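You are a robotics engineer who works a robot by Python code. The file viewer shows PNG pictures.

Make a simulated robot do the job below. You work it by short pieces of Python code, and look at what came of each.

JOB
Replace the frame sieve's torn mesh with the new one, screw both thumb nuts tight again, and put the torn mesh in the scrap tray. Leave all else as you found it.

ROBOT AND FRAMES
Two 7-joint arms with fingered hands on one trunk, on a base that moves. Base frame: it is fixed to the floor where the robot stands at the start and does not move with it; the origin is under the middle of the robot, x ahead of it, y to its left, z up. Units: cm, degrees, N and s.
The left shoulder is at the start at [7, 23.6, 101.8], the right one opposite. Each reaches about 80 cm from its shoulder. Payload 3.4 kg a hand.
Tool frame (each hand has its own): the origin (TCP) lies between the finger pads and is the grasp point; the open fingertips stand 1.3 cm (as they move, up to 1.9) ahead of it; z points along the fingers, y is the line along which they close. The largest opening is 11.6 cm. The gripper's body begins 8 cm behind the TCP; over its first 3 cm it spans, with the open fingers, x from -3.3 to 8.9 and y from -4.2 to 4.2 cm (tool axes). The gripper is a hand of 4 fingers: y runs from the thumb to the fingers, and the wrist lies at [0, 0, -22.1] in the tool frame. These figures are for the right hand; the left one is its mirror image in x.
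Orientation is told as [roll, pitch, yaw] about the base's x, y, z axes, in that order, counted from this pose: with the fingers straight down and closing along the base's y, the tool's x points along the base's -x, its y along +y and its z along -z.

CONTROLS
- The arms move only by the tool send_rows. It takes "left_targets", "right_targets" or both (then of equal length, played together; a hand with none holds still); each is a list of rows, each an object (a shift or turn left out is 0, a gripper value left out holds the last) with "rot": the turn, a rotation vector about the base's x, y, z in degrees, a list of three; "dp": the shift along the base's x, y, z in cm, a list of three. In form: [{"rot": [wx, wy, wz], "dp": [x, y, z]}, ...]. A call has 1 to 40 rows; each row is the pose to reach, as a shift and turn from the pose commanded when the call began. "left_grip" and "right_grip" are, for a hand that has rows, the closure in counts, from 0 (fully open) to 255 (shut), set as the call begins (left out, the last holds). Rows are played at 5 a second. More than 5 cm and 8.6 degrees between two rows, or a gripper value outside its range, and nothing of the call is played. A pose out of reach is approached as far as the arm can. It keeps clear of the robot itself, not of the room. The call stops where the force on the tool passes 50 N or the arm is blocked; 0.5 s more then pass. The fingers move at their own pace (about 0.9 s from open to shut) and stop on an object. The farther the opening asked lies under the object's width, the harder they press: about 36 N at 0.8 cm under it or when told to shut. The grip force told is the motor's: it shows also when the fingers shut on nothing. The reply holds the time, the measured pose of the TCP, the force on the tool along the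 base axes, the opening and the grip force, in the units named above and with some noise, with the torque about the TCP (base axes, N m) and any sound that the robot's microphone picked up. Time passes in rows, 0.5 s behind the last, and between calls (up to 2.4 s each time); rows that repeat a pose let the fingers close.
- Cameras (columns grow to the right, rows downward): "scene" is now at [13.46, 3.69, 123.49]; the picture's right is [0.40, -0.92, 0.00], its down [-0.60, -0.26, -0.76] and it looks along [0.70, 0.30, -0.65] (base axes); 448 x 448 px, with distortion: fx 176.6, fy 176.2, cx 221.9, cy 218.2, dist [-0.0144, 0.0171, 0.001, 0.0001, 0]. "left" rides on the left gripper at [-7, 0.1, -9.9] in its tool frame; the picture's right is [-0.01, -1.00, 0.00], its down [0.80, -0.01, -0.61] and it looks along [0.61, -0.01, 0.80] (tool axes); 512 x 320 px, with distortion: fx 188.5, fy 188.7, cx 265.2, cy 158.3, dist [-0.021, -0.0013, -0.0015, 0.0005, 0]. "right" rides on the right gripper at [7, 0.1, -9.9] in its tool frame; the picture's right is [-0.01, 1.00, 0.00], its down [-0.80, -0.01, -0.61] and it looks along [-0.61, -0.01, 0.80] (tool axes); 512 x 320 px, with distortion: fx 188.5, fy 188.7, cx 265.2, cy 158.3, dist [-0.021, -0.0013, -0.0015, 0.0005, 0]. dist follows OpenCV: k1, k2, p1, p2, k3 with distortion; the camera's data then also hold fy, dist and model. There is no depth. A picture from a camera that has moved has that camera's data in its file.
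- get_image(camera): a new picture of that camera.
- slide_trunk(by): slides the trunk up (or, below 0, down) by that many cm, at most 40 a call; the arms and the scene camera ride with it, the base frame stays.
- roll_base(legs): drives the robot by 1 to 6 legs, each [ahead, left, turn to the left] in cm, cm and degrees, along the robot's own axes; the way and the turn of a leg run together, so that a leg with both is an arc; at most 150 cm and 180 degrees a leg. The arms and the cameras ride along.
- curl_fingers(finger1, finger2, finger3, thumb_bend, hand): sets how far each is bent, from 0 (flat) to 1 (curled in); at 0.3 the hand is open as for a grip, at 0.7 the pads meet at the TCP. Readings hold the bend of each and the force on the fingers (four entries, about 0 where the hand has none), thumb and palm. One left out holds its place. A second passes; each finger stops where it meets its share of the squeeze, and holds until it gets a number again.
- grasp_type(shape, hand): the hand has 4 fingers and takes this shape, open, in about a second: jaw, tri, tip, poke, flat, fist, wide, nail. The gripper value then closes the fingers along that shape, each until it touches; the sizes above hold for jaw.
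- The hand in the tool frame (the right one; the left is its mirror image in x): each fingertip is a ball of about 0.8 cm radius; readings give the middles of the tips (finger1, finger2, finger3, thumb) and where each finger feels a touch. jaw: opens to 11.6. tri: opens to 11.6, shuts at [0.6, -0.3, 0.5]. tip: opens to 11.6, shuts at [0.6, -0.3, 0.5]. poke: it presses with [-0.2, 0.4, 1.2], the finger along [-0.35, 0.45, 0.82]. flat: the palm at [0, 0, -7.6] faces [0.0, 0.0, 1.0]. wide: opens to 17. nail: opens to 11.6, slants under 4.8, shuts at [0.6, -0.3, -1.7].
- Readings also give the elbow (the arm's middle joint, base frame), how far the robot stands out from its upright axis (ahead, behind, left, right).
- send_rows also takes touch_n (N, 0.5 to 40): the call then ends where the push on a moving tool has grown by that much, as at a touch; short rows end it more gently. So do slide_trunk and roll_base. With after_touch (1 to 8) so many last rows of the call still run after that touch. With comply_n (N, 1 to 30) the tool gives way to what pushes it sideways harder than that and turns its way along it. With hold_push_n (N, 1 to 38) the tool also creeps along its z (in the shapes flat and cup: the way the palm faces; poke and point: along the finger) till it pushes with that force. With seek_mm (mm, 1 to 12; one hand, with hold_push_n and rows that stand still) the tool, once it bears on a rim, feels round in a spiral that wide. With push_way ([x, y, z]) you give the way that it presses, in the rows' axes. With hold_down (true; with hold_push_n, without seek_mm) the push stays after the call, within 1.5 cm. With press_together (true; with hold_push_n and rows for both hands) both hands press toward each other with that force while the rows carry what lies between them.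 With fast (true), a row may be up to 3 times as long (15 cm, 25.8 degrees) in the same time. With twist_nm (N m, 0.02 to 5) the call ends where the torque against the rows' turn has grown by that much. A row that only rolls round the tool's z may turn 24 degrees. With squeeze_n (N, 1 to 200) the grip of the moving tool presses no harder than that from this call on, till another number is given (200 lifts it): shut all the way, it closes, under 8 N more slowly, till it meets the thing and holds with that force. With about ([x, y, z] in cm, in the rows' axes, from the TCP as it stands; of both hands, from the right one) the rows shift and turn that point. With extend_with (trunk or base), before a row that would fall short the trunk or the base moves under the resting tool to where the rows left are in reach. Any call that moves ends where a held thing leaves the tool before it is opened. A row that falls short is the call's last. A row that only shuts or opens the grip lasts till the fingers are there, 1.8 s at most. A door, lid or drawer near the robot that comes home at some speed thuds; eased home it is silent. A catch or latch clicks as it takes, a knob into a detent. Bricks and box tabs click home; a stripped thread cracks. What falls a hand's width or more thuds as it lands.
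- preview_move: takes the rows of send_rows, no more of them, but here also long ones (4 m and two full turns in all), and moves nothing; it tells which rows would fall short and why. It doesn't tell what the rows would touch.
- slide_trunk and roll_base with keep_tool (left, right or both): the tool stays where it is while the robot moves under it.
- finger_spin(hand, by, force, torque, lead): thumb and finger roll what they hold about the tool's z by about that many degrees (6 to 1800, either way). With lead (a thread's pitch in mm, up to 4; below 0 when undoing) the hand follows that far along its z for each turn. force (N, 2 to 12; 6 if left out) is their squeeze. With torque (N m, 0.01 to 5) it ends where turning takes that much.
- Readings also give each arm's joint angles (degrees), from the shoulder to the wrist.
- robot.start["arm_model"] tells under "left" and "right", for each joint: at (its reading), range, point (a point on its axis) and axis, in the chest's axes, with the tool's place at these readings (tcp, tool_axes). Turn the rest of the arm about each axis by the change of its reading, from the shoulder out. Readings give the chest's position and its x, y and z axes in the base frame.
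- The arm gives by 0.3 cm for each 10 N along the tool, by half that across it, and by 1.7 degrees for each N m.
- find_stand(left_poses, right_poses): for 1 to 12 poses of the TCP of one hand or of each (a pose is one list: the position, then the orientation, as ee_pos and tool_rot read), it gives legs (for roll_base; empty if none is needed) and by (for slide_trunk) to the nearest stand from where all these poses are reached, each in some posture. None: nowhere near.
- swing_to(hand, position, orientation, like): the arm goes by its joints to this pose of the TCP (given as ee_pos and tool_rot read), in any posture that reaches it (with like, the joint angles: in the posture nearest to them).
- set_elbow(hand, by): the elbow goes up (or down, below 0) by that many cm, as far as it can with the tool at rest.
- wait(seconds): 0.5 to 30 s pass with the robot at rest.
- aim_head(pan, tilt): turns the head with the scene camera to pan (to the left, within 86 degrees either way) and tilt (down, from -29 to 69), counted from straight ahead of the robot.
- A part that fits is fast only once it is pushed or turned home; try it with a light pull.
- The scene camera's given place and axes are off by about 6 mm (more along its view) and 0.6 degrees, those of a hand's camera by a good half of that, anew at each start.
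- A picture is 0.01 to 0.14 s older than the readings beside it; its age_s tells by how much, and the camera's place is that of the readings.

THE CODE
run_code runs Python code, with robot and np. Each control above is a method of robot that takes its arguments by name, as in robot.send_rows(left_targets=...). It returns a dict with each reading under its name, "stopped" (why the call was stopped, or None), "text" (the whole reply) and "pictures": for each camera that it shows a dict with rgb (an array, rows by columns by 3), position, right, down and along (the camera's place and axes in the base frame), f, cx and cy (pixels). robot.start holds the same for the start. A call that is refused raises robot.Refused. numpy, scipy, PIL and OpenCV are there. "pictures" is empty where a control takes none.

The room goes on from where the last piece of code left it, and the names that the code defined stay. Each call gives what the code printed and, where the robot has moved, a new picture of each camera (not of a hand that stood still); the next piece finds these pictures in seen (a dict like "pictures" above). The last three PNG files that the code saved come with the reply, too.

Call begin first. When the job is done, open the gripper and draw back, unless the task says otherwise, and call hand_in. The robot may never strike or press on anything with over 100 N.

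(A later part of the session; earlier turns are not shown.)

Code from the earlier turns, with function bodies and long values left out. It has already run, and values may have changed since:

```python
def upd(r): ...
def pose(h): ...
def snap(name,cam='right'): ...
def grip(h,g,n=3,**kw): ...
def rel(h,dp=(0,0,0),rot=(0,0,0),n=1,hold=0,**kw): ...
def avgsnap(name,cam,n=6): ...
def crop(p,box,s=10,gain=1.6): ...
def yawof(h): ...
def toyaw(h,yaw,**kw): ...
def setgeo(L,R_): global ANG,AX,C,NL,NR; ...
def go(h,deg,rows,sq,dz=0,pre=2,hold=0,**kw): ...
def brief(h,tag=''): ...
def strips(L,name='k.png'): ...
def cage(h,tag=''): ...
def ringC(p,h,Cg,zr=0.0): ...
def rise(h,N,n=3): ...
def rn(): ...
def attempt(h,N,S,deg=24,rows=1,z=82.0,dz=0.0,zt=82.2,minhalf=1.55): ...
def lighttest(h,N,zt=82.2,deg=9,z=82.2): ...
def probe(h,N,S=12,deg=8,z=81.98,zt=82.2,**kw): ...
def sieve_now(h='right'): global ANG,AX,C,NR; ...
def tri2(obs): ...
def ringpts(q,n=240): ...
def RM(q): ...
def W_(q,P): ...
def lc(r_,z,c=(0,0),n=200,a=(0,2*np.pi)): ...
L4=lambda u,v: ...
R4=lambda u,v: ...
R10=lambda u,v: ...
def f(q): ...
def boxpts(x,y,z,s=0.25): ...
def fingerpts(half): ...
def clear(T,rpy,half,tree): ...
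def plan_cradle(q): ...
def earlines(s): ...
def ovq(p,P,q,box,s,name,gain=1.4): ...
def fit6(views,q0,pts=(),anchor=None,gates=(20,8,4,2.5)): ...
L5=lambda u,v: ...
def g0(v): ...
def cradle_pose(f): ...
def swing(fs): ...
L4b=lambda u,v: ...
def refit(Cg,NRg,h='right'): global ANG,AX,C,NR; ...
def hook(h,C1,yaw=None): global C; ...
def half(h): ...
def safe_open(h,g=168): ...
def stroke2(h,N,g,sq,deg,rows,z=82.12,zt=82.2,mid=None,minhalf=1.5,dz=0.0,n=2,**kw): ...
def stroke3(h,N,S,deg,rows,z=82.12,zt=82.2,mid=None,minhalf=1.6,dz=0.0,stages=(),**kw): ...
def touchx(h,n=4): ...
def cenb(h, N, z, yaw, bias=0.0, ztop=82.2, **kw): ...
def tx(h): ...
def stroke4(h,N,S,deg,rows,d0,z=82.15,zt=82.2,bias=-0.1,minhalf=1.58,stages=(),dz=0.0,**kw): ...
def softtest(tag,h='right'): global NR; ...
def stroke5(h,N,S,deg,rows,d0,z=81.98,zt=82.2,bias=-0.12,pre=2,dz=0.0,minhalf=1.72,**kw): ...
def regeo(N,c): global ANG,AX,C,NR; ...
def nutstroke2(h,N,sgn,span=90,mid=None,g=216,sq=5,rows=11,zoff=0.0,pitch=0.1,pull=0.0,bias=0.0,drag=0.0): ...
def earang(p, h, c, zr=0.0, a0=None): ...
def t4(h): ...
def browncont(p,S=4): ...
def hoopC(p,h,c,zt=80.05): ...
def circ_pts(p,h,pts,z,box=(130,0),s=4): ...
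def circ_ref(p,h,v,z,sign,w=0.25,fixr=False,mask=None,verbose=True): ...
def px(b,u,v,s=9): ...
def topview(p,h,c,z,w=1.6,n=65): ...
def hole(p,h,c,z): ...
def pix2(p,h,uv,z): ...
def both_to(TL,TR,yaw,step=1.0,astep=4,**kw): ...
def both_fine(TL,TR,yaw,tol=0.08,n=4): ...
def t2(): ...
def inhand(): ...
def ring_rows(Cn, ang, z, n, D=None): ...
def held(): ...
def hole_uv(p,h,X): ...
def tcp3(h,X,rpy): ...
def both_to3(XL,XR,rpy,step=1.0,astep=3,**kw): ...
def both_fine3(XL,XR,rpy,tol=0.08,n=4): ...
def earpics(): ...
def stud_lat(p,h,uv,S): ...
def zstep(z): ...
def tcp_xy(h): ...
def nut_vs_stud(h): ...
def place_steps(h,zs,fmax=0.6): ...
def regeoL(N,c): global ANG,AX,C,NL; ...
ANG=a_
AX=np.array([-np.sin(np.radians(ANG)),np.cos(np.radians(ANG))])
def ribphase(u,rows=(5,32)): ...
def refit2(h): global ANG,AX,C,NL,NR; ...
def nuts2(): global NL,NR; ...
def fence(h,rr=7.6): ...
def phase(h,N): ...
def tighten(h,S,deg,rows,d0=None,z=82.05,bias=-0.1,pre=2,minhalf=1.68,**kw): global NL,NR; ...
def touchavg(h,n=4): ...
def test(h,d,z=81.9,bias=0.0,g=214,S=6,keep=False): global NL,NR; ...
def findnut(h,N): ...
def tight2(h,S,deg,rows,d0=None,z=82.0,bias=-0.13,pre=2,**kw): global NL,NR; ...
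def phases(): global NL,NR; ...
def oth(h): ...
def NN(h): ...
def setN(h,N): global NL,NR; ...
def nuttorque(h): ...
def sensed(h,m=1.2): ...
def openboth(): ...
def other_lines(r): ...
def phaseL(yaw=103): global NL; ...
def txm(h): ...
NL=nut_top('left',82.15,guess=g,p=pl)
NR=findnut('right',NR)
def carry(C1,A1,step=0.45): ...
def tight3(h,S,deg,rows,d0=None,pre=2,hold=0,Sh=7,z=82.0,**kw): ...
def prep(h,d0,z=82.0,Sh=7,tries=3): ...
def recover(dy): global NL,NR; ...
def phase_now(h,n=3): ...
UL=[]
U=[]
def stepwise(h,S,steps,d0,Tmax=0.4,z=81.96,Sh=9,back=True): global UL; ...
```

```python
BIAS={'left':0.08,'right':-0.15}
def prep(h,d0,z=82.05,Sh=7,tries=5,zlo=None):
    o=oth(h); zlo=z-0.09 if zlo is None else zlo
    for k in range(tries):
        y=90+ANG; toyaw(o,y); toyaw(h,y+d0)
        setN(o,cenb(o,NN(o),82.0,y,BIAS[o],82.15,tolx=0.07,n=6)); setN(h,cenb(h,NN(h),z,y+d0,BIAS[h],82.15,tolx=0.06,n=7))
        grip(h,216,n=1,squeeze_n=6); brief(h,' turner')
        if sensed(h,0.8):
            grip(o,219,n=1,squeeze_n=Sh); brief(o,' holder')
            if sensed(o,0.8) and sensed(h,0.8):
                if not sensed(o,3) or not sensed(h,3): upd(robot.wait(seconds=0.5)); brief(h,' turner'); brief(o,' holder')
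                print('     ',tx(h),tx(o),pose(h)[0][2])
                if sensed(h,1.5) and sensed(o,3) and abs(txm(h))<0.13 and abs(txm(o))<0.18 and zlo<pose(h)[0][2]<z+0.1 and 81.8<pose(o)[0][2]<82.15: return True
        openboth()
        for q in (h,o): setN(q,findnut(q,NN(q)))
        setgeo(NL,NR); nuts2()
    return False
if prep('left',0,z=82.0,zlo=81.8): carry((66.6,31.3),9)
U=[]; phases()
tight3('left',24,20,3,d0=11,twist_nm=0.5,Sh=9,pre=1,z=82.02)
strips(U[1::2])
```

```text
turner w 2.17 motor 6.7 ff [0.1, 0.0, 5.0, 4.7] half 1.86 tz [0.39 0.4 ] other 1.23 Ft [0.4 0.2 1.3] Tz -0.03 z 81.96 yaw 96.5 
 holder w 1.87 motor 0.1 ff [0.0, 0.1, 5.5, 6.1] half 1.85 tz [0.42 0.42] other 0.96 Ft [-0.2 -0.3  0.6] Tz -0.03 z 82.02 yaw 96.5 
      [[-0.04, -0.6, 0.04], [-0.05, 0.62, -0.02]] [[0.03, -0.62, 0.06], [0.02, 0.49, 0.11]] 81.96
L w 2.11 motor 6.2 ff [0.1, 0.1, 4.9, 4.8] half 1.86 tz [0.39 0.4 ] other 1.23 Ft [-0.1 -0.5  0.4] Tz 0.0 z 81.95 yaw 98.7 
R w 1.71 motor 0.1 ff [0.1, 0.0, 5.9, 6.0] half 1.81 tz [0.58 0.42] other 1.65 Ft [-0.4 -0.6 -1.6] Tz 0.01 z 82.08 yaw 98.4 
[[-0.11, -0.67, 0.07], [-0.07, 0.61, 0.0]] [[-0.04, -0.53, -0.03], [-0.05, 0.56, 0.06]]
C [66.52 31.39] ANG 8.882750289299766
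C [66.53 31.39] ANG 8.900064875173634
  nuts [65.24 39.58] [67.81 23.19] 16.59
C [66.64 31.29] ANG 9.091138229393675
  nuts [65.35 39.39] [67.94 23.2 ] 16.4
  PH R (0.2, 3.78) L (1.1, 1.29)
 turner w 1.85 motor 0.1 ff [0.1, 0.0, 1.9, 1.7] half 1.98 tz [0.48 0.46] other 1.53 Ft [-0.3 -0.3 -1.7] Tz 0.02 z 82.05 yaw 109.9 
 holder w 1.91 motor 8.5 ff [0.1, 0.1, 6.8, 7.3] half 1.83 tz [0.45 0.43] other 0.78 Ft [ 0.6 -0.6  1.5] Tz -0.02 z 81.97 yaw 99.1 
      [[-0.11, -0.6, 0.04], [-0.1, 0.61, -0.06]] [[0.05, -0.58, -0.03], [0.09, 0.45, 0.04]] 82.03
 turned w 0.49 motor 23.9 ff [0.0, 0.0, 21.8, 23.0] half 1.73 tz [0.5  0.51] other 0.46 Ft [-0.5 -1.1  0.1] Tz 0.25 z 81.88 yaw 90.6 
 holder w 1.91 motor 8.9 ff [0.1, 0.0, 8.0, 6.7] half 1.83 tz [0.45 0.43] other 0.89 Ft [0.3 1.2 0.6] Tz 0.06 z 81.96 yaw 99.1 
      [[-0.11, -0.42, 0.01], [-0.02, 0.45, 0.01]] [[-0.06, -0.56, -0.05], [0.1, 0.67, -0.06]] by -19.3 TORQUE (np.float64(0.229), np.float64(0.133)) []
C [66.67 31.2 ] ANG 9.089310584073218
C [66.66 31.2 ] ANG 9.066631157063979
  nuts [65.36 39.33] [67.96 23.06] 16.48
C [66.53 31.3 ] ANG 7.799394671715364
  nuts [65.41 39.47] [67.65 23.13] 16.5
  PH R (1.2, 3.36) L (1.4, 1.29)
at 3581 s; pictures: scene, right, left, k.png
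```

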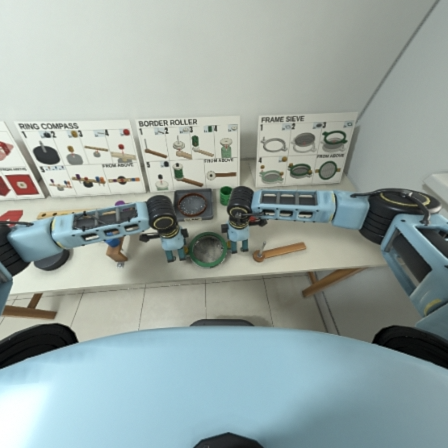

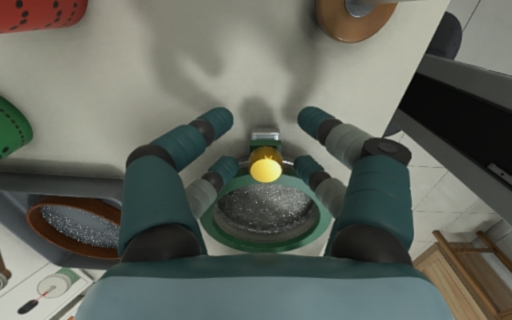

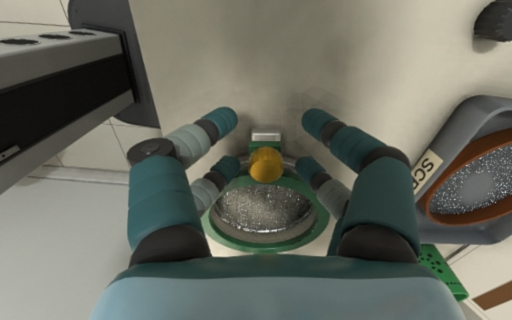

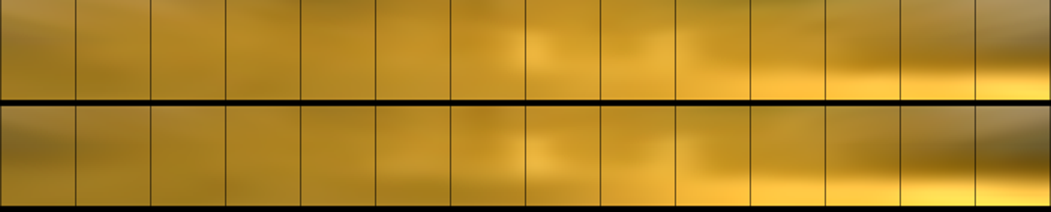

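```python
BIAS={'left':0.12,'right':-0.15}
tight3('left',27,26,4,d0=13,twist_nm=0.33,Sh=10,pre=1,z=82.1)
strips(U[1::2])
```

```text
turner w 1.67 motor 0.1 ff [0.1, 0.0, 2.4, 1.7] half 2.02 tz [0.54 0.53] other 1.30 Ft [-0.5  1.1 -1.9] Tz -0.03 z 82.07 yaw 110.8 
 holder w 2.03 motor 10.5 ff [0.0, 0.0, 8.4, 7.9] half 1.77 tz [0.39 0.4 ] other 0.79 Ft [-0.5 -0.5 -1.3] Tz 0.03 z 82.11 yaw 97.6 
      [[-0.19, -0.56, -0.11], [-0.07, 0.61, 0.0]] [[-0.04, -0.47, 0.03], [0.04, 0.47, -0.02]] 82.07
C [66.74 31.37] ANG 7.911607238048113
C [66.74 31.37] ANG 7.9005272966843805
  nuts [65.61 39.49] [67.87 23.25] 16.4
 turner w 2.06 motor 5.5 ff [0.0, 0.1, 4.4, 4.3] half 1.88 tz [0.46 0.31] other 1.25 Ft [ 0.3 -0.7  0.4] Tz -0.01 z 82.18 yaw 110.9 
 holder w 1.96 motor 10.5 ff [0.0, 0.0, 8.2, 8.1] half 1.79 tz [0.43 0.38] other 0.75 Ft [0.6 0.3 2.2] Tz -0.01 z 81.95 yaw 98.1 
      [[-0.15, -0.61, -0.14], [0.07, 0.5, 0.04]] [[0.0, -0.56, -0.02], [0.11, 0.48, -0.01]] 82.18
 turned w 1.82 motor 26.6 ff [0.0, 0.1, 22.7, 24.3] half 1.71 tz [0.47 0.41] other 0.52 Ft [-0.3 -2.2  0.7] Tz 0.24 z 82.04 yaw 85.4 
 holder w 1.96 motor 10.0 ff [0.0, 0.0, 9.3, 7.7] half 1.79 tz [0.43 0.38] other 0.75 Ft [-0.3  1.3  1.2] Tz 0.05 z 81.95 yaw 98.1 
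      [[-0.16, -0.43, -0.06], [0.03, 0.39, -0.02]] [[-0.05, -0.58, -0.03], [0.1, 0.45, -0.04]] by -25.5 TORQUE (np.float64(0.199), np.float64(0.161)) []
C [66.71 31.28] ANG 8.241588559865239
C [66.71 31.28] ANG 8.24537793901722
  nuts [65.55 39.25] [67.86 23.3 ] 16.12
C [66.72 31.26] ANG 7.072165994858438
  nuts [65.71 39.4 ] [67.73 23.12] 16.4
  PH R (1.4, 4.06) L (16.5, 1.31)
at 3614 s; pictures: scene, k.png
```

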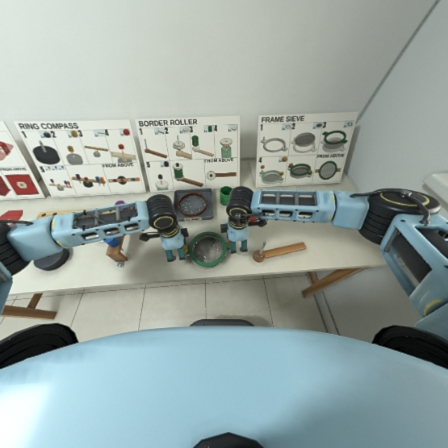

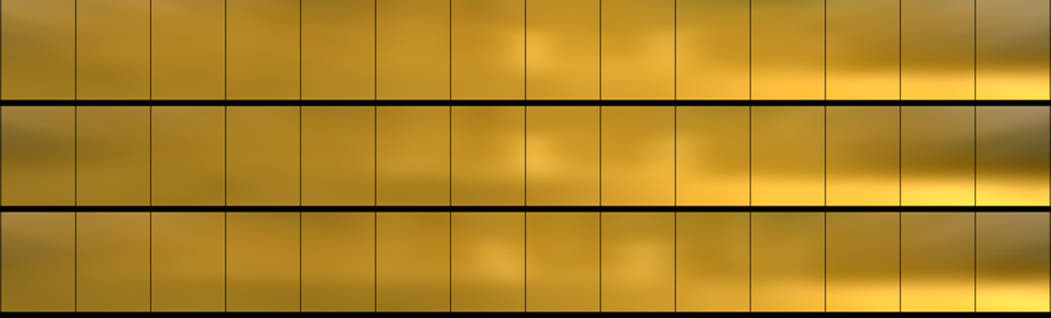

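```python
tight3('left',30,26,4,d0=13,twist_nm=0.35,Sh=11,pre=1,z=82.13)
strips(U[1::2])
```

```text
turner w 2.2 motor 5.6 ff [0.0, 0.1, 5.0, 4.8] half 1.88 tz [0.44 0.45] other 1.19 Ft [-0.1  1.   1.1] Tz 0.0 z 82.18 yaw 110.2 
 holder w 1.8 motor 0.1 ff [0.0, 0.0, 4.9, 5.1] half 1.81 tz [0.42 0.47] other 0.84 Ft [ 1.4 -0.2 -0.5] Tz -0.02 z 82.06 yaw 97.4 
      [[-0.09, -0.6, -0.05], [-0.01, 0.52, -0.05]] [[-0.01, -0.56, -0.03], [-0.04, 0.61, -0.07]] 82.18
 turned w 1.93 motor 29.7 ff [0.1, 0.0, 24.9, 28.4] half 1.66 tz [0.42 0.4 ] other 0.53 Ft [-6.6 -0.8  1.3] Tz 0.29 z 82.16 yaw 84.8 
 holder w 1.62 motor 0.1 ff [0.1, 0.0, 14.9, 13.4] half 1.80 tz [0.53 0.52] other 1.61 Ft [ 4.1  0.5 -1.2] Tz 0.05 z 81.94 yaw 97.5 
      [[-0.02, -0.39, 0.01], [0.06, 0.42, -0.03]] [[-0.1, -0.65, -0.04], [0.07, 0.5, -0.07]] by -25.5 TORQUE (np.float64(0.275), np.float64(0.025)) []
C [66.8  31.23] ANG 6.911841330592974
C [66.8  31.23] ANG 6.922074106987827
  nuts [65.83 39.18] [67.77 23.27] 16.02
C [66.74 31.25] ANG 7.58220412845272
  nuts [65.65 39.48] [67.84 23.03] 16.59
  PH R (0.4, 3.95) L (5.7, 1.49)
at 3634 s; pictures: scene, k.png
```

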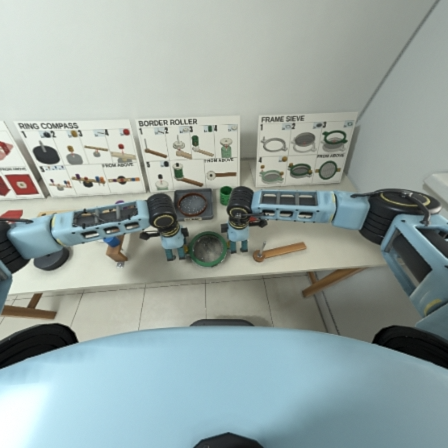

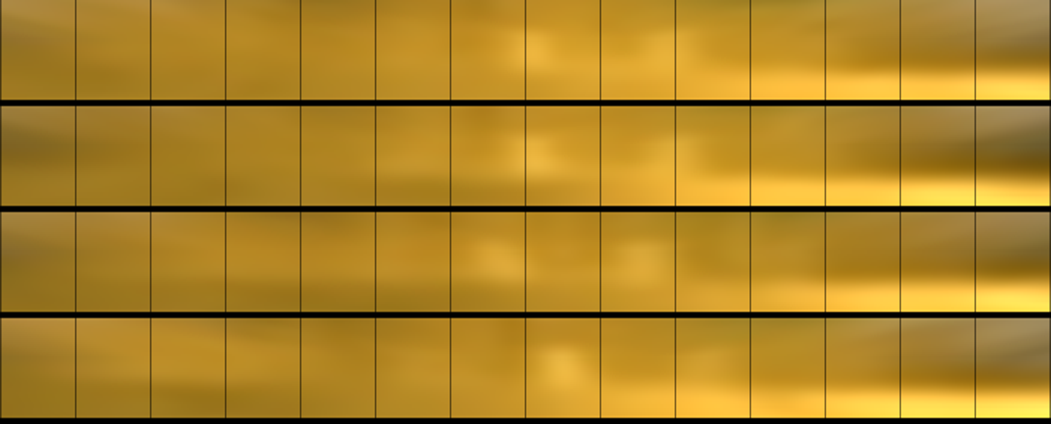

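```python
BIAS={'left':0.08,'right':-0.15}
tight3('left',31,26,4,d0=13,twist_nm=0.4,Sh=11,pre=1,z=82.14)
strips(U[1::2])
```

```text
turner w 1.86 motor 0.1 ff [0.1, 0.1, 1.7, 1.3] half 1.86 tz [0.62 0.5 ] other 1.62 Ft [ 0.   0.8 -0.7] Tz -0.04 z 82.12 yaw 110.5 
 holder w 1.62 motor 0.0 ff [0.0, 0.0, 2.2, 2.2] half 1.88 tz [0.52 0.44] other 1.47 Ft [ 0.3  0.9 -1.7] Tz -0.01 z 82.08 yaw 97.4 
 turner w 1.82 motor 0.1 ff [0.0, 0.1, 6.0, 5.4] half 1.82 tz [0.56 0.56] other 1.63 Ft [0.2 0.1 0.4] Tz 0.01 z 82.10 yaw 110.5 
 holder w 1.53 motor 0.1 ff [0.0, 0.0, 3.2, 3.7] half 1.91 tz [0.6 0.6] other 1.60 Ft [ 0.4 -0.5 -1.2] Tz 0.01 z 82.09 yaw 97.4 
      [[-0.05, -0.6, -0.01], [-0.15, 0.53, -0.02]] [[0.01, -0.7, 0.06], [-0.02, 0.48, -0.01]] 82.1
 turned w 0.53 motor 31.0 ff [0.0, 0.0, 29.7, 31.3] half 1.73 tz [0.48 0.56] other 0.44 Ft [-0.7 -1.   0.7] Tz 0.33 z 82.10 yaw 85.1 
 holder w 1.62 motor 0.0 ff [0.1, 0.0, 10.0, 8.5] half 1.88 tz [0.47 0.47] other 1.60 Ft [ 0.7  1.8 -0.5] Tz 0.02 z 81.98 yaw 97.5 
      [[0.02, -0.45, 0.0], [-0.01, 0.57, -0.11]] [[-0.06, -0.63, 0.11], [0.2, 0.7, 0.0]] by -25.4 TORQUE (np.float64(0.31), np.float64(0.279)) []
C [66.91 31.27] ANG 7.812605075873075
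C [66.92 31.27] ANG 7.8027405512022385
  nuts [65.81 39.34] [68.02 23.21] 16.28
C [66.81 31.29] ANG 7.279858780076695
  nuts [65.77 39.43] [67.85 23.14] 16.42
  PH R (0.4, 3.55) L (9.5, 1.29)
at 3647 s; pictures: scene, k.png
```

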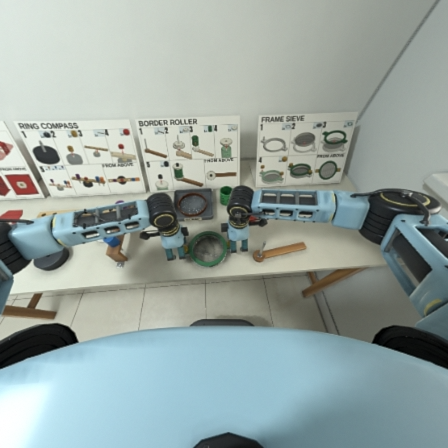

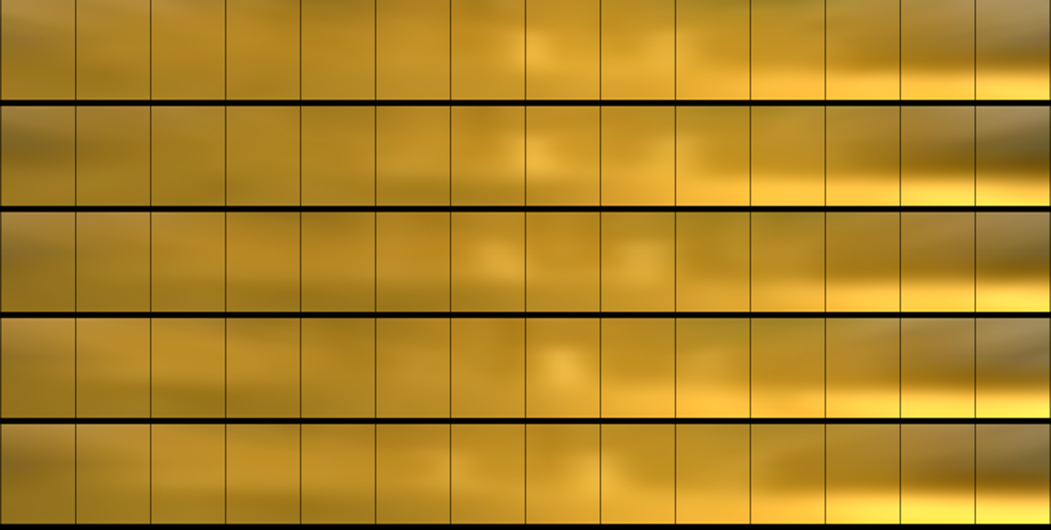

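```python
tight3('left',33,24,4,d0=12,twist_nm=0.42,Sh=11,pre=1,z=82.14)
strips(U[1::2])
```

```text
turner w 2.13 motor 6.0 ff [0.1, 0.1, 5.2, 4.6] half 1.88 tz [0.39 0.4 ] other 1.08 Ft [-0.1  0.3  0.7] Tz -0.02 z 82.06 yaw 109.1 
 holder w 1.54 motor 0.0 ff [0.1, 0.0, 2.1, 2.1] half 1.91 tz [0.53 0.51] other 1.32 Ft [-0.1  0.2 -1.1] Tz -0.02 z 81.97 yaw 96.9 
 turner w 2.11 motor 6.3 ff [0.1, 0.1, 5.2, 5.1] half 1.88 tz [0.39 0.4 ] other 1.08 Ft [-0.2  0.   0.8] Tz 0.01 z 82.06 yaw 109.2 
 holder w 1.54 motor 0.0 ff [0.0, 0.0, 3.5, 3.5] half 1.90 tz [0.64 0.57] other 1.56 Ft [ 0.2  0.8 -2.3] Tz 0.04 z 82.11 yaw 96.9 
      [[0.0, -0.62, -0.05], [0.04, 0.59, 0.01]] [[0.0, -0.6, -0.1], [0.05, 0.62, 0.03]] 82.06
 turned w 1.78 motor 33.1 ff [0.1, 0.0, 29.1, 31.4] half 1.73 tz [0.46 0.44] other 0.49 Ft [-2.  -2.4  0.6] Tz 0.36 z 82.15 yaw 86.2 
 holder w 1.61 motor 0.1 ff [0.0, 0.0, 16.6, 14.8] half 1.71 tz [0.52 0.56] other 1.56 Ft [ 0.8  2.1 -0.7] Tz 0.06 z 82.06 yaw 97.0 
      [[-0.1, -0.58, -0.04], [0.01, 0.4, -0.04]] [[0.06, -0.46, -0.07], [0.09, 0.45, -0.1]] by -23.0 TORQUE (np.float64(0.315), np.float64(0.285)) []
C [67.01 31.4 ] ANG 6.620668514864585
C [67.01 31.4 ] ANG 6.611774830957968
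  nuts [66.08 39.45] [67.95 23.35] 16.21
C [67.03 31.25] ANG 6.80727054024254
  nuts [66.05 39.45] [68.01 23.06] 16.5
  PH R (0.6, 3.8) L (9.8, 1.23)
at 3672 s; pictures: scene, k.png
```

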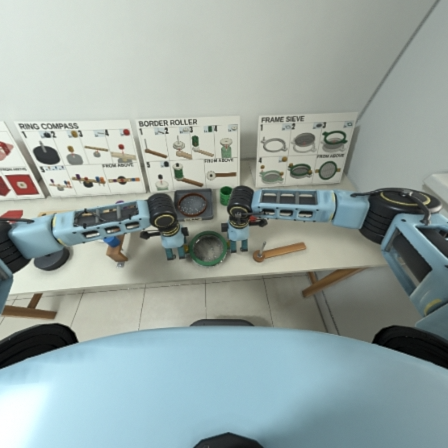

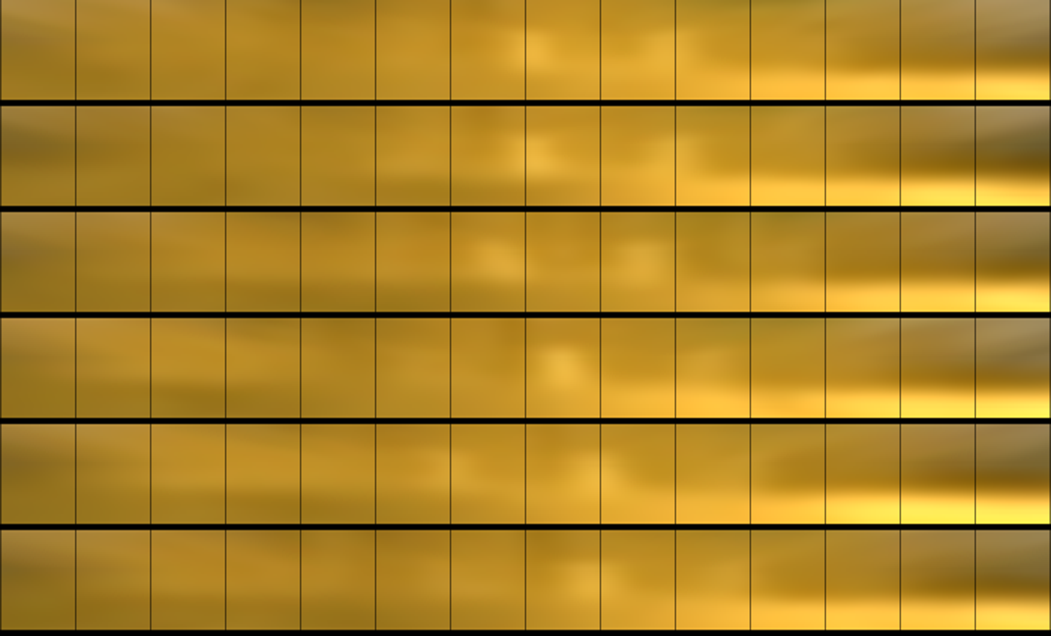

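```python
BIAS={'left':0.1,'right':-0.16}
tight3('right',28,26,4,d0=13,twist_nm=0.4,Sh=11,pre=1,z=82.14)
strips([u*0.8 for u in U[0::2]])
```

```text
turner w 2.11 motor 6.3 ff [0.0, 0.0, 4.3, 4.8] half 1.89 tz [0.4 0.4] other 1.12 Ft [ 1.2 -0.9  1. ] Tz -0.02 z 82.17 yaw 109.8 
 holder w 1.53 motor 0.1 ff [0.1, 0.1, 2.7, 2.5] half 1.90 tz [0.61 0.5 ] other 1.60 Ft [-0.6  0.7 -2. ] Tz -0.03 z 82.08 yaw 96.7 
 turner w 2.05 motor 5.7 ff [0.0, 0.0, 4.3, 5.0] half 1.89 tz [0.4 0.4] other 1.12 Ft [ 0.9 -0.5  2. ] Tz -0.03 z 82.18 yaw 109.8 
 holder w 1.49 motor 0.0 ff [0.0, 0.0, 4.2, 3.7] half 1.90 tz [0.61 0.62] other 1.60 Ft [ 0.2  0.1 -2.1] Tz -0.02 z 82.10 yaw 96.7 
      [[0.04, -0.61, -0.03], [0.04, 0.64, -0.02]] [[0.01, -0.57, 0.0], [-0.05, 0.58, -0.07]] 82.18
 turned w 1.67 motor 28.9 ff [0.0, 0.1, 0.1, 0.0] half 0.32 tz [-0.28  0.06] other 0.38 Ft [ 0.2  0.7 -0.1] Tz 0.02 z 82.12 yaw 83.7 
 holder w 1.36 motor 0.1 ff [0.1, 0.0, 0.0, 0.0] half 0.53 tz [-0.01  0.08] other 1.65 Ft [-1.7  0.3 -1.4] Tz 0.01 z 82.06 yaw 96.7 
      None None by -26.1 TORQUE (np.float64(0.007), np.float64(-0.058)) []
Traceback (most recent call last):
  File "code341", line 2, in <module>
    tight3('right',28,26,4,d0=13,twist_nm=0.4,Sh=11,pre=1,z=82.14)
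    ~~~~~~^^^^^^^^^^^^^^^^^^^^^^^^^^^^^^^^^^^^^^^^^^^^^^^^^^^^^^^^
  File "code325", line 6, in tight3
    openboth()
    ~~~~~~~~^^
  File "code315", line 15, in openboth
    if half(h)<1.15: raise RuntimeError('tips off the nut '+h)
                     ^^^^^^^^^^^^^^^^^^^^^^^^^^^^^^^^^^^^^^^^^
RuntimeError: tips off the nut left
at 3687 s; pictures: scene, right, left
```

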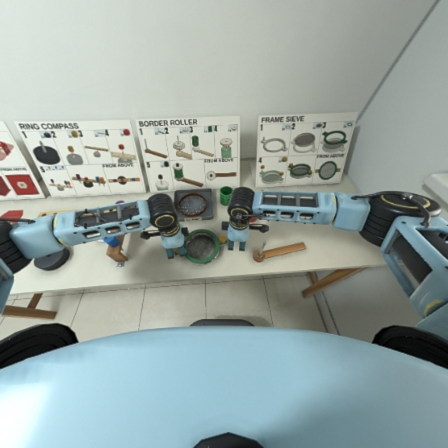

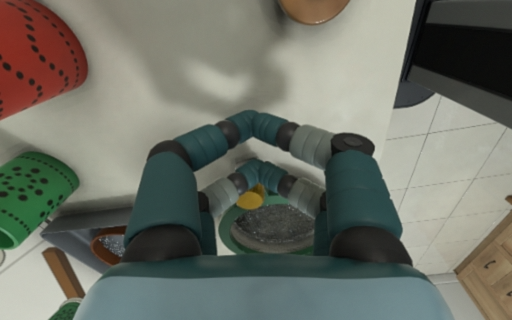

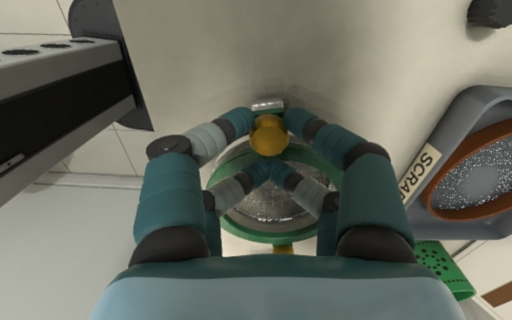

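```python
print(t4('left')); print(t4('right'))
NR=NR+[1.0,0]
recover(2.8); strips([u*0.8 for u in U[0::2]][-4:],'k.png'); strips(U[1::2][-4:],'k2.png')
```

```text
w 1.36 m 0.1 ff [0.1, 0.0, 0.0, 0.0] tips y [ 1.61  0.56 -0.49 -1.68] z [ 0.45 -0.01  0.08  0.53] touch None F [-0.5, 1.7, 1.4] z 82.06
w 1.67 m 28.9 ff [0.0, 0.1, 0.0, 0.1] tips y [-0.09  0.08 -0.57 -0.75] z [-0.38 -0.28  0.06 -0.03] touch None F [-0.7, -0.1, 0.1] z 82.12
None [0.1, 0.0, 0.3] [0.6, -0.5, 0.0]
C [67.91 34.02] ANG 14.428780532817672
C [67.91 34.03] ANG 14.445651811094047
  nuts [65.84 42.07] [69.99 25.98] 16.63
C [68.03 34.  ] ANG 14.169155089397714
  nuts [65.98 42.11] [70.07 25.9 ] 16.72
C [67.94 34.04] ANG 13.960342221579745
  nuts [65.94 42.09] [69.94 25.99] 16.59
  PH R (0.4, 3.69) L (10.8, 0.82)
at 3697 s; pictures: scene, right, left, k.png, k2.png
```

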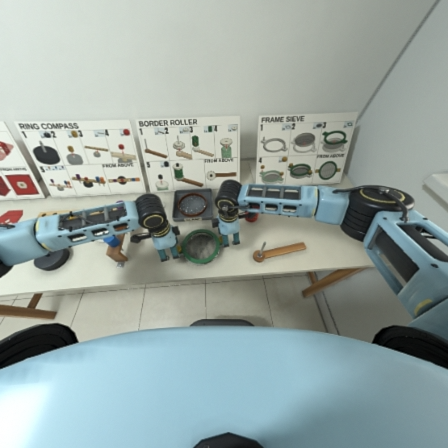

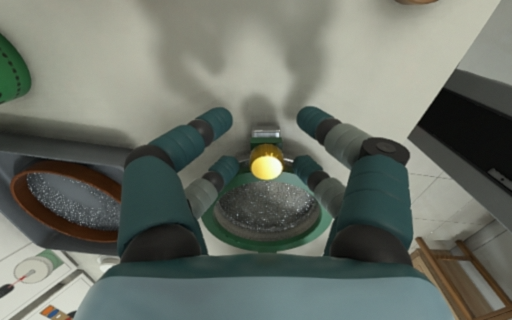

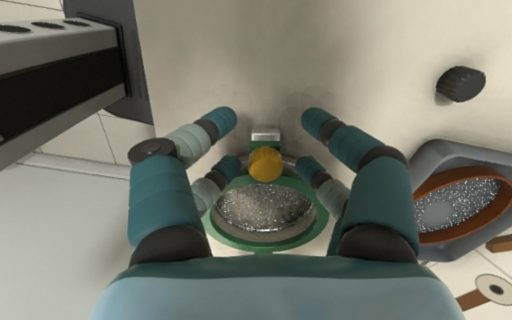

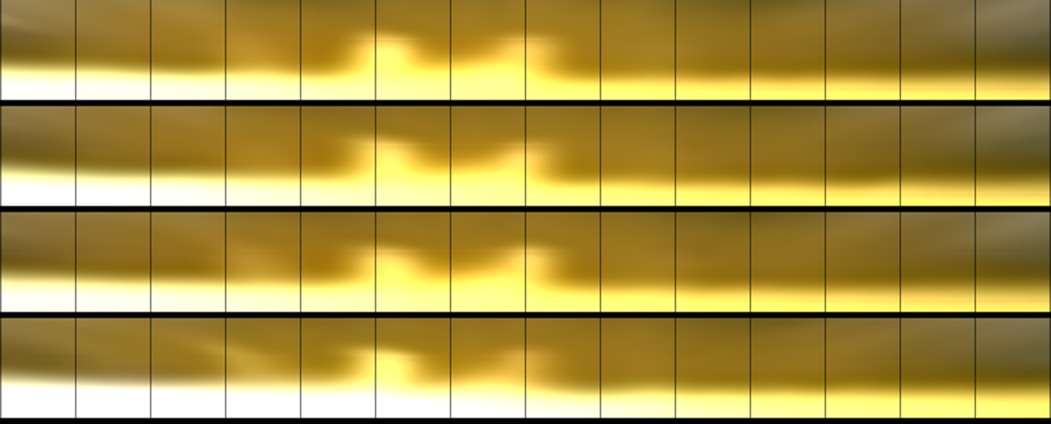

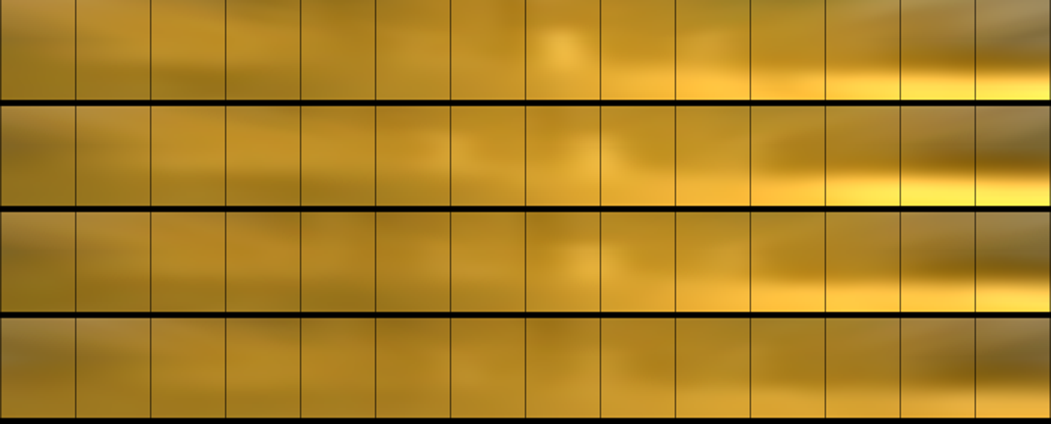

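```python
BIAS={'left':0.12,'right':-0.06}
def prep(h,d0,z=82.05,Sh=7,tries=5,zlo=None,zh=81.92,Fh=5):
    o=oth(h); zlo=z-0.09 if zlo is None else zlo
    for k in range(tries):
        y=90+ANG; toyaw(o,y); toyaw(h,y+d0)
        setN(o,cenb(o,NN(o),zh,y,BIAS[o],82.15,tolx=0.07,n=6)); setN(h,cenb(h,NN(h),z,y+d0,BIAS[h],82.15,tolx=0.06,n=7))
        grip(h,216,n=1,squeeze_n=6); brief(h,' turner')
        if sensed(h,0.8):
            grip(o,219,n=1,squeeze_n=Sh); brief(o,' holder')
            if sensed(o,0.8) and sensed(h,0.8):
                if not sensed(o,Fh) or not sensed(h,3): upd(robot.wait(seconds=0.5)); brief(h,' turner'); brief(o,' holder')
                print('     ',tx(h),tx(o),pose(h)[0][2])
                if sensed(h,1.5) and sensed(o,Fh) and abs(txm(h))<0.13 and abs(txm(o))<0.18 and zlo<pose(h)[0][2]<z+0.1 and 81.78<pose(o)[0][2]<82.1: return True
        openboth()
        for q in (h,o): setN(q,findnut(q,NN(q)))
        setgeo(NL,NR); nuts2()
    return False
if prep('left',0,z=82.0,zlo=81.8,Fh=3): carry((66.7,31.3),8)
U=[]; phases()
tight3('right',27,24,4,d0=12,twist_nm=0.4,Sh=11,pre=1,z=82.1)
strips([u*0.8 for u in U[0::2]])
```

```text
turner w 2.17 motor 5.9 ff [0.0, 0.1, 5.8, 6.0] half 1.88 tz [0.49 0.43] other 1.32 Ft [ 0.5 -0.6  0.6] Tz 0.01 z 82.09 yaw 104.3 
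 holder w 2.04 motor 6.8 ff [0.0, 0.1, 5.4, 5.4] half 1.84 tz [0.36 0.38] other 1.01 Ft [-0.3 -0.3  1.1] Tz -0.02 z 81.78 yaw 103.6 
      [[-0.13, -0.69, -0.05], [-0.1, 0.58, 0.12]] [[0.05, -0.58, 0.04], [0.08, 0.5, 0.0]] 82.09
C [67.83 34.04] ANG 14.124564628434479
C [67.82 34.04] ANG 14.103044278704854
  nuts [65.83 41.96] [69.82 26.11] 16.35
 turner w 2.02 motor 5.8 ff [0.0, 0.1, 5.2, 4.9] half 1.89 tz [0.42 0.37] other 1.21 Ft [-0.7  0.7  0.5] Tz -0.01 z 82.03 yaw 104.0 
 holder w 2.08 motor 7.2 ff [0.1, 0.1, 5.4, 5.1] half 1.88 tz [0.38 0.43] other 1.07 Ft [-0.8  0.4  0. ] Tz 0.0 z 81.85 yaw 104.1 
      [[0.04, -0.65, 0.06], [-0.11, 0.62, -0.03]] [[0.11, -0.66, -0.01], [0.02, 0.59, 0.01]] 82.03
L w 2.01 motor 5.9 ff [0.0, 0.1, 5.1, 5.2] half 1.89 tz [0.42 0.37] other 1.22 Ft [ 0.2 -0.2  0.4] Tz -0.06 z 82.02 yaw 97.9 
R w 2.08 motor 7.4 ff [0.0, 0.0, 5.1, 5.2] half 1.88 tz [0.38 0.43] other 1.07 Ft [-0.4  0.7  2.5] Tz 0.0 z 81.91 yaw 98.1 
[[-0.03, -0.73, -0.08], [-0.04, 0.61, -0.01]] [[0.1, -0.64, 0.02], [-0.02, 0.63, 0.02]]
C [66.71 31.31] ANG 8.134508147273529
C [66.71 31.3 ] ANG 8.087839123045013
  nuts [65.56 39.39] [67.85 23.21] 16.34
C [66.74 31.4 ] ANG 7.976443468097879
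  nuts [65.6  39.55] [67.88 23.24] 16.47
  PH R (0.9, 3.95) L (8.9, 1.12)
 turner w 1.82 motor 0.0 ff [0.0, 0.0, 4.8, 5.2] half 1.86 tz [0.4  0.39] other 1.14 Ft [ 0.3 -0.8  0.2] Tz -0.04 z 82.15 yaw 110.0 
 holder w 1.88 motor 11.4 ff [0.0, 0.0, 9.2, 9.1] half 1.79 tz [0.46 0.46] other 0.70 Ft [0.4 0.2 0.9] Tz -0.05 z 81.87 yaw 98.0 
      [[0.12, -0.56, 0.07], [-0.02, 0.63, -0.04]] [[-0.04, -0.49, -0.07], [-0.12, 0.6, -0.04]] 82.19
 turned w 0.63 motor 27.2 ff [0.0, 0.0, 23.7, 24.1] half 1.68 tz [0.39 0.38] other 0.46 Ft [-3.9  1.2  0.1] Tz 0.13 z 82.03 yaw 86.3 
 holder w 1.87 motor 11.0 ff [0.0, 0.0, 8.5, 9.3] half 1.79 tz [0.46 0.46] other 0.70 Ft [ 4.5 -1.   0.8] Tz 0.06 z 81.86 yaw 98.0 
      [[0.12, -0.41, -0.02], [0.25, 0.43, 0.0]] [[-0.04, -0.51, -0.08], [-0.02, 0.47, -0.11]] by -23.7 TORQUE (np.float64(0.108), np.float64(0.111)) []
C [66.71 30.97] ANG 6.6568564186484736
C [66.71 30.97] ANG 6.655330517394154
  nuts [65.76 39.11] [67.66 22.83] 16.4
C [66.77 30.95] ANG 7.121190073229489
  nuts [65.76 39.  ] [67.77 22.9 ] 16.23
  PH R (1.0, 4.21) L (8.0, 1.42)
at 3735 s; pictures: scene, right, left, k.png
```

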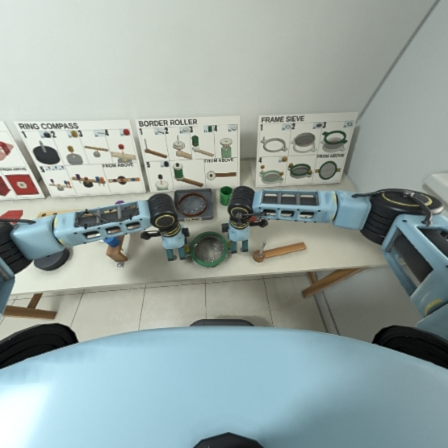

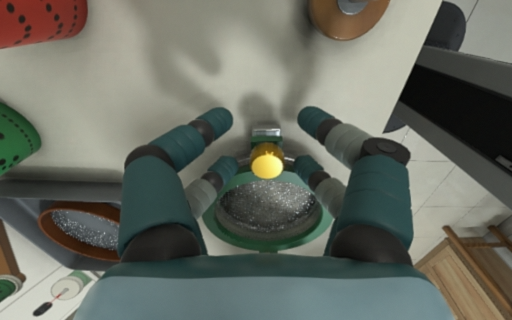

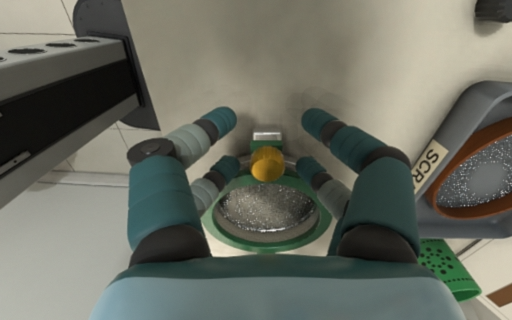

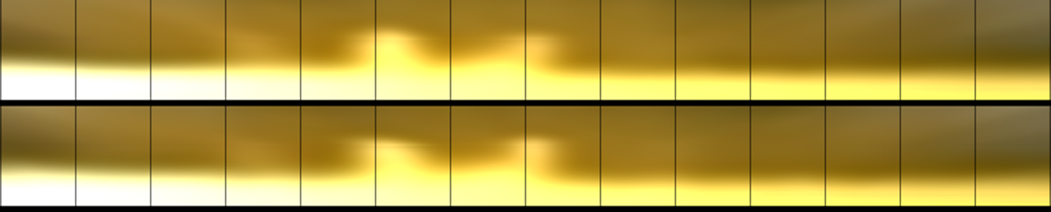

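```python
BIAS={'left':0.12,'right':-0.11}
tight3('right',33,21,3,d0=11,twist_nm=0.42,Sh=13,pre=1,z=82.13)
strips([u*0.8 for u in U[0::2]])
```

```text
turner w 2.03 motor 6.5 ff [0.0, 0.0, 5.1, 4.9] half 1.81 tz [0.4  0.43] other 1.12 Ft [ 0.7 -0.5  1. ] Tz -0.01 z 82.03 yaw 108.1 
 holder w 1.88 motor 12.1 ff [0.0, 0.0, 10.9, 10.4] half 1.79 tz [0.43 0.44] other 0.67 Ft [-0.6 -0.1  1. ] Tz -0.02 z 81.90 yaw 96.9 
      [[0.12, -0.57, -0.02], [0.08, 0.5, -0.09]] [[-0.03, -0.52, -0.02], [-0.12, 0.6, -0.03]] 82.03
C [66.62 31.08] ANG 6.41450470540251
C [66.63 31.07] ANG 6.422810389559967
  nuts [65.74 39.01] [67.53 23.13] 15.98
 turner w 1.78 motor 0.1 ff [0.1, 0.1, 1.6, 2.0] half 1.94 tz [0.41 0.41] other 1.36 Ft [ 0.8 -0.2 -1.9] Tz -0.06 z 82.22 yaw 107.5 
 holder w 1.87 motor 12.4 ff [0.1, 0.0, 10.3, 10.4] half 1.77 tz [0.35 0.4 ] other 0.69 Ft [ 0.2 -0.2  1.3] Tz -0.03 z 81.90 yaw 96.9 
      [[0.16, -0.58, 0.16], [0.05, 0.65, -0.02]] [[0.07, -0.49, 0.16], [-0.04, 0.43, 0.03]] 82.21
 turned w 0.61 motor 0.0 ff [0.0, 0.0, 0.1, 32.7] half 0.39 tz [-0.17 -0.03] other 0.42 Ft [ 0.7  1.  -2.7] Tz 0.02 z 82.58 yaw 107.5 stopped in row 1 (right hand): the force on the tool passed its limit at 61 N (the readings are from after the stop); the commanded pose is now the measured one
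 holder w 1.74 motor 0.1 ff [0.1, 0.0, 1.1, 1.2] half 1.54 tz [0.39 0.49] other 1.62 Ft [-0.1  0.3 -0.2] Tz 0.0 z 81.94 yaw 97.0 stopped in row 1 (right hand): the force on the tool passed its limit at 61 N (the readings are from after the stop); the commanded pose is now the measured one
      [None, [0.09, -0.07, 0.53]] [[0.0, -0.19, 0.0], [-0.13, 0.25, -0.12]] by 0.1 TORQUE (np.float64(-0.0), np.float64(-0.046)) ['stopped in row 1 (right hand): the force on the tool passed its limit at 61 N (the readings are from after the stop); the commanded pose is now the measured one']
Traceback (most recent call last):
  File "code344", line 2, in <module>
    tight3('right',33,21,3,d0=11,twist_nm=0.42,Sh=13,pre=1,z=82.13)
    ~~~~~~^^^^^^^^^^^^^^^^^^^^^^^^^^^^^^^^^^^^^^^^^^^^^^^^^^^^^^^^^
  File "code325", line 6, in tight3
    openboth()
    ~~~~~~~~^^
  File "code315", line 15, in openboth
    if half(h)<1.15: raise RuntimeError('tips off the nut '+h)
                     ^^^^^^^^^^^^^^^^^^^^^^^^^^^^^^^^^^^^^^^^^
RuntimeError: tips off the nut right
at 3751 s; hardest force stop 61 N; pictures: scene, right, left
```

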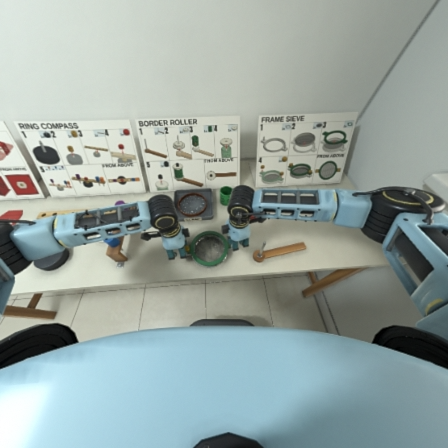

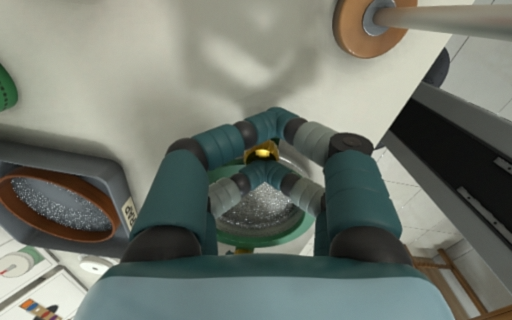

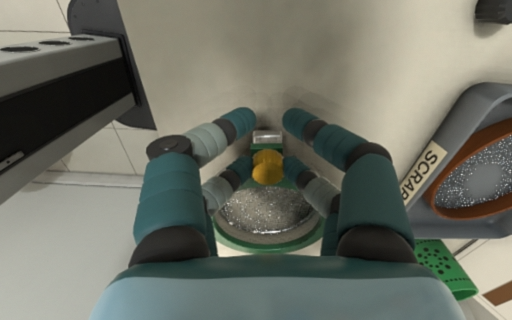

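```python
r=grip('right',255,n=2,squeeze_n=4); print(t4('right')); print(t4('left'))
for k in range(3):
    r=rel('right',dp=(0,0,0.25),n=1); print(k,t4('right')); print('  ',t4('left'))
    if max(r['right_finger forces'])<0.5: break
crop(avgsnap('k','right',2),(205,90,325,260),s=5,gain=1.3).save('r.png'); crop(avgsnap('k','left',2),(185,100,345,270),s=5,gain=1.4).save('l.png'); crop(avgsnap('k','scene',3),(160,215,260,280),s=8,gain=1.2).save('s.png')
```

```text
w 0.12 m 4.3 ff [0.1, 0.0, 0.0, 0.0] tips y [ 0.45  1.24 -0.1  -0.7 ] z [ 0.41  0.11 -0.05  0.42] touch None F [-1.08, -0.98, 6.52] z 83.00
w 1.8 m 0.0 ff [0.0, 0.0, 0.1, 0.0] tips y [ 1.61  1.81 -1.81 -1.63] z [0.47 0.53 0.55 0.47] touch None F [-0.16, 2.46, 4.26] z 82.11
0 w 0.1 m 3.9 ff [0.0, 0.0, 0.0, 0.0] tips y [ 0.45  1.09 -0.1  -0.67] z [ 0.38  0.17 -0.05  0.45] touch None F [-2.4, 0.6, 4.9] z 83.14
   w 1.76 m 0.2 ff [0.0, 0.0, 0.0, 0.0] tips y [ 1.61  1.81 -1.75 -1.63] z [0.47 0.53 0.53 0.47] touch None F [-0.7, 2.5, 4.9] z 82.16
at 3754 s; pictures: scene, right, r.png, l.png, s.png
```

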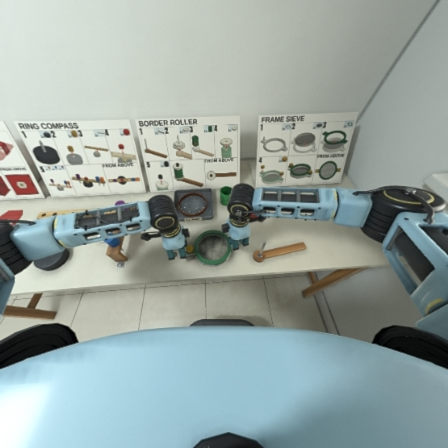

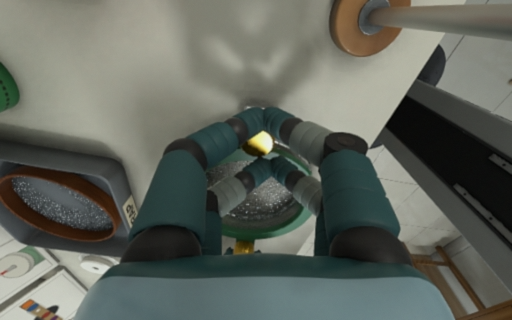

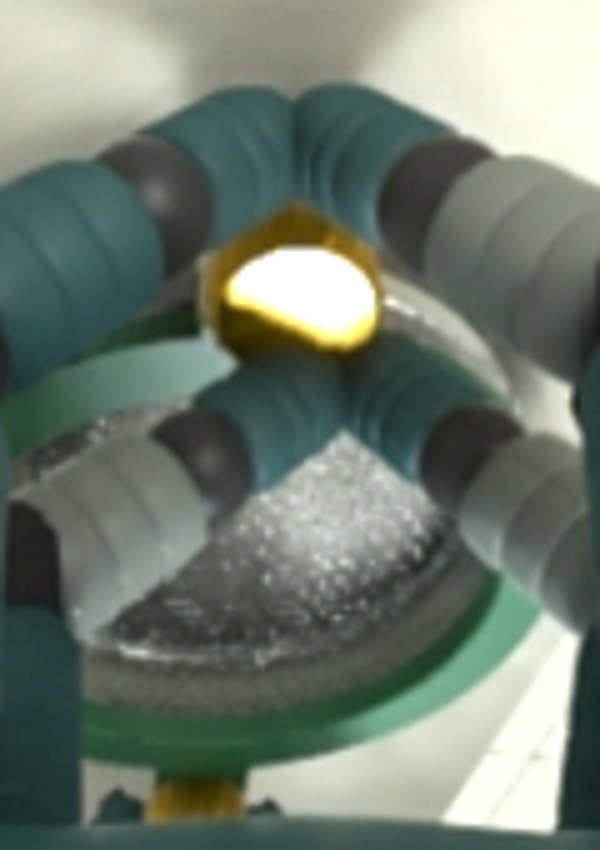

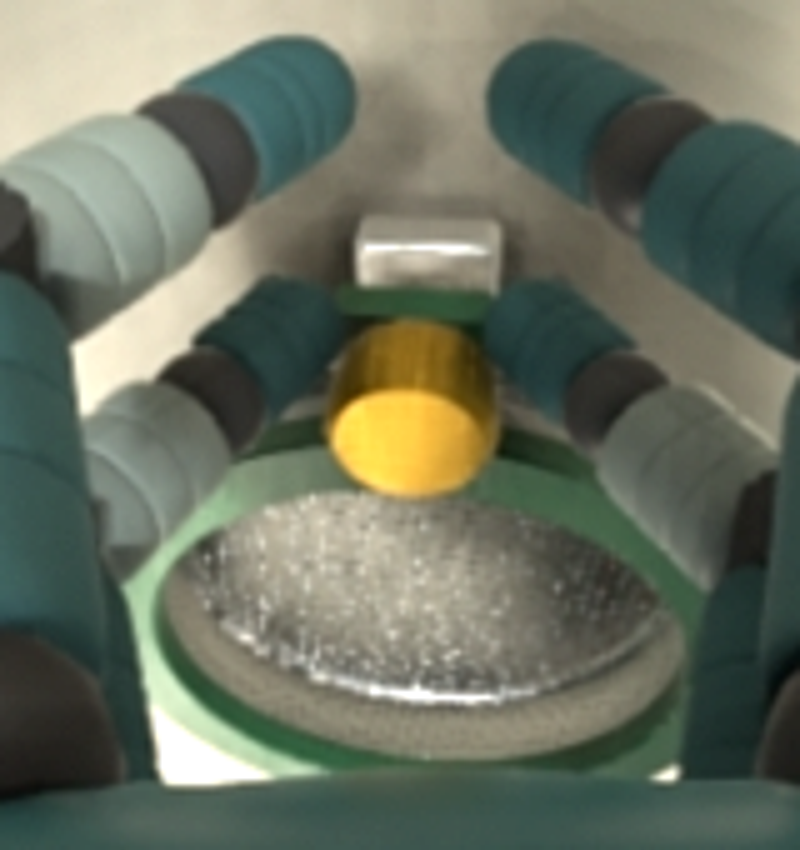

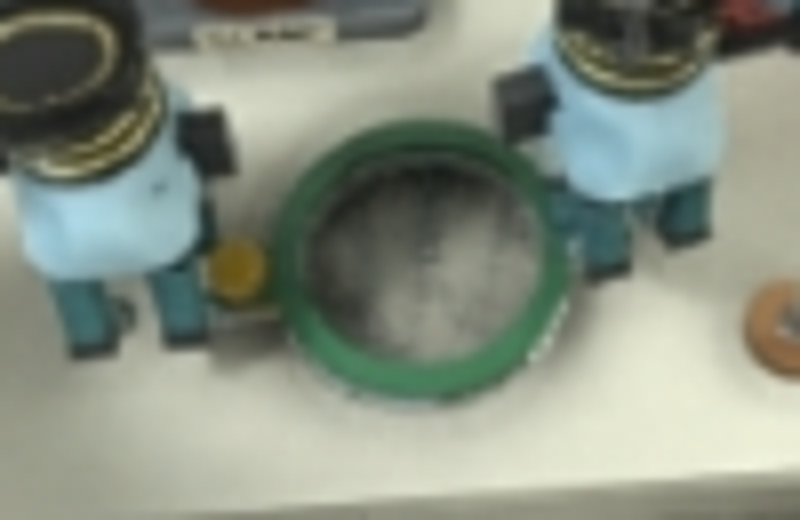

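```python
r=rel('right',dp=(0,0,1.6),n=5); print(t4('right')); print('  ',t4('left'))
r=rel('left',dp=(0,0,2.2),n=3); print('  ',t4('left'))
upd(robot.send_rows(left_targets=[{'dp':[0,0,0]}],right_targets=[{'dp':[0,0,0]}],left_grip=168,right_grip=168,squeeze_n=6))
toyaw('right',97)
NL=findnut('left',NL-1.3*AX); NR=findnut('right',NR-1.3*AX); setgeo(NL,NR); nuts2()
crop(avgsnap('k','right',3),(185,90,345,260),s=5,gain=1.3).save('r.png'); crop(avgsnap('k','left',3),(185,100,345,270),s=5,gain=1.4).save('l.png')
```

```text
w 0.04 m 3.9 ff [0.0, 0.1, 0.0, 0.1] tips y [ 0.46  0.7  -0.34 -0.54] z [0.4  0.47 0.27 0.41] touch None F [0.6, -0.1, 0.3] z 84.38
   w 1.75 m 0.1 ff [0.0, 0.0, 0.0, 0.0] tips y [ 1.61  1.7  -1.57 -1.63] z [0.47 0.5  0.43 0.47] touch None F [-0.4, 0.5, -0.3] z 82.02
   w 1.72 m 0.1 ff [0.1, 0.1, 0.0, 0.0] tips y [ 1.61  1.7  -1.57 -1.63] z [0.47 0.5  0.43 0.47] touch None F [-0.3, -0.1, 0.0] z 84.13
C [67.41 29.69] ANG 9.803530603615782
C [67.41 29.69] ANG 9.798643471618137
  nuts [65.99 37.91] [68.83 21.47] 16.69
at 3758 s; pictures: scene, right, left, r.png, l.png
```

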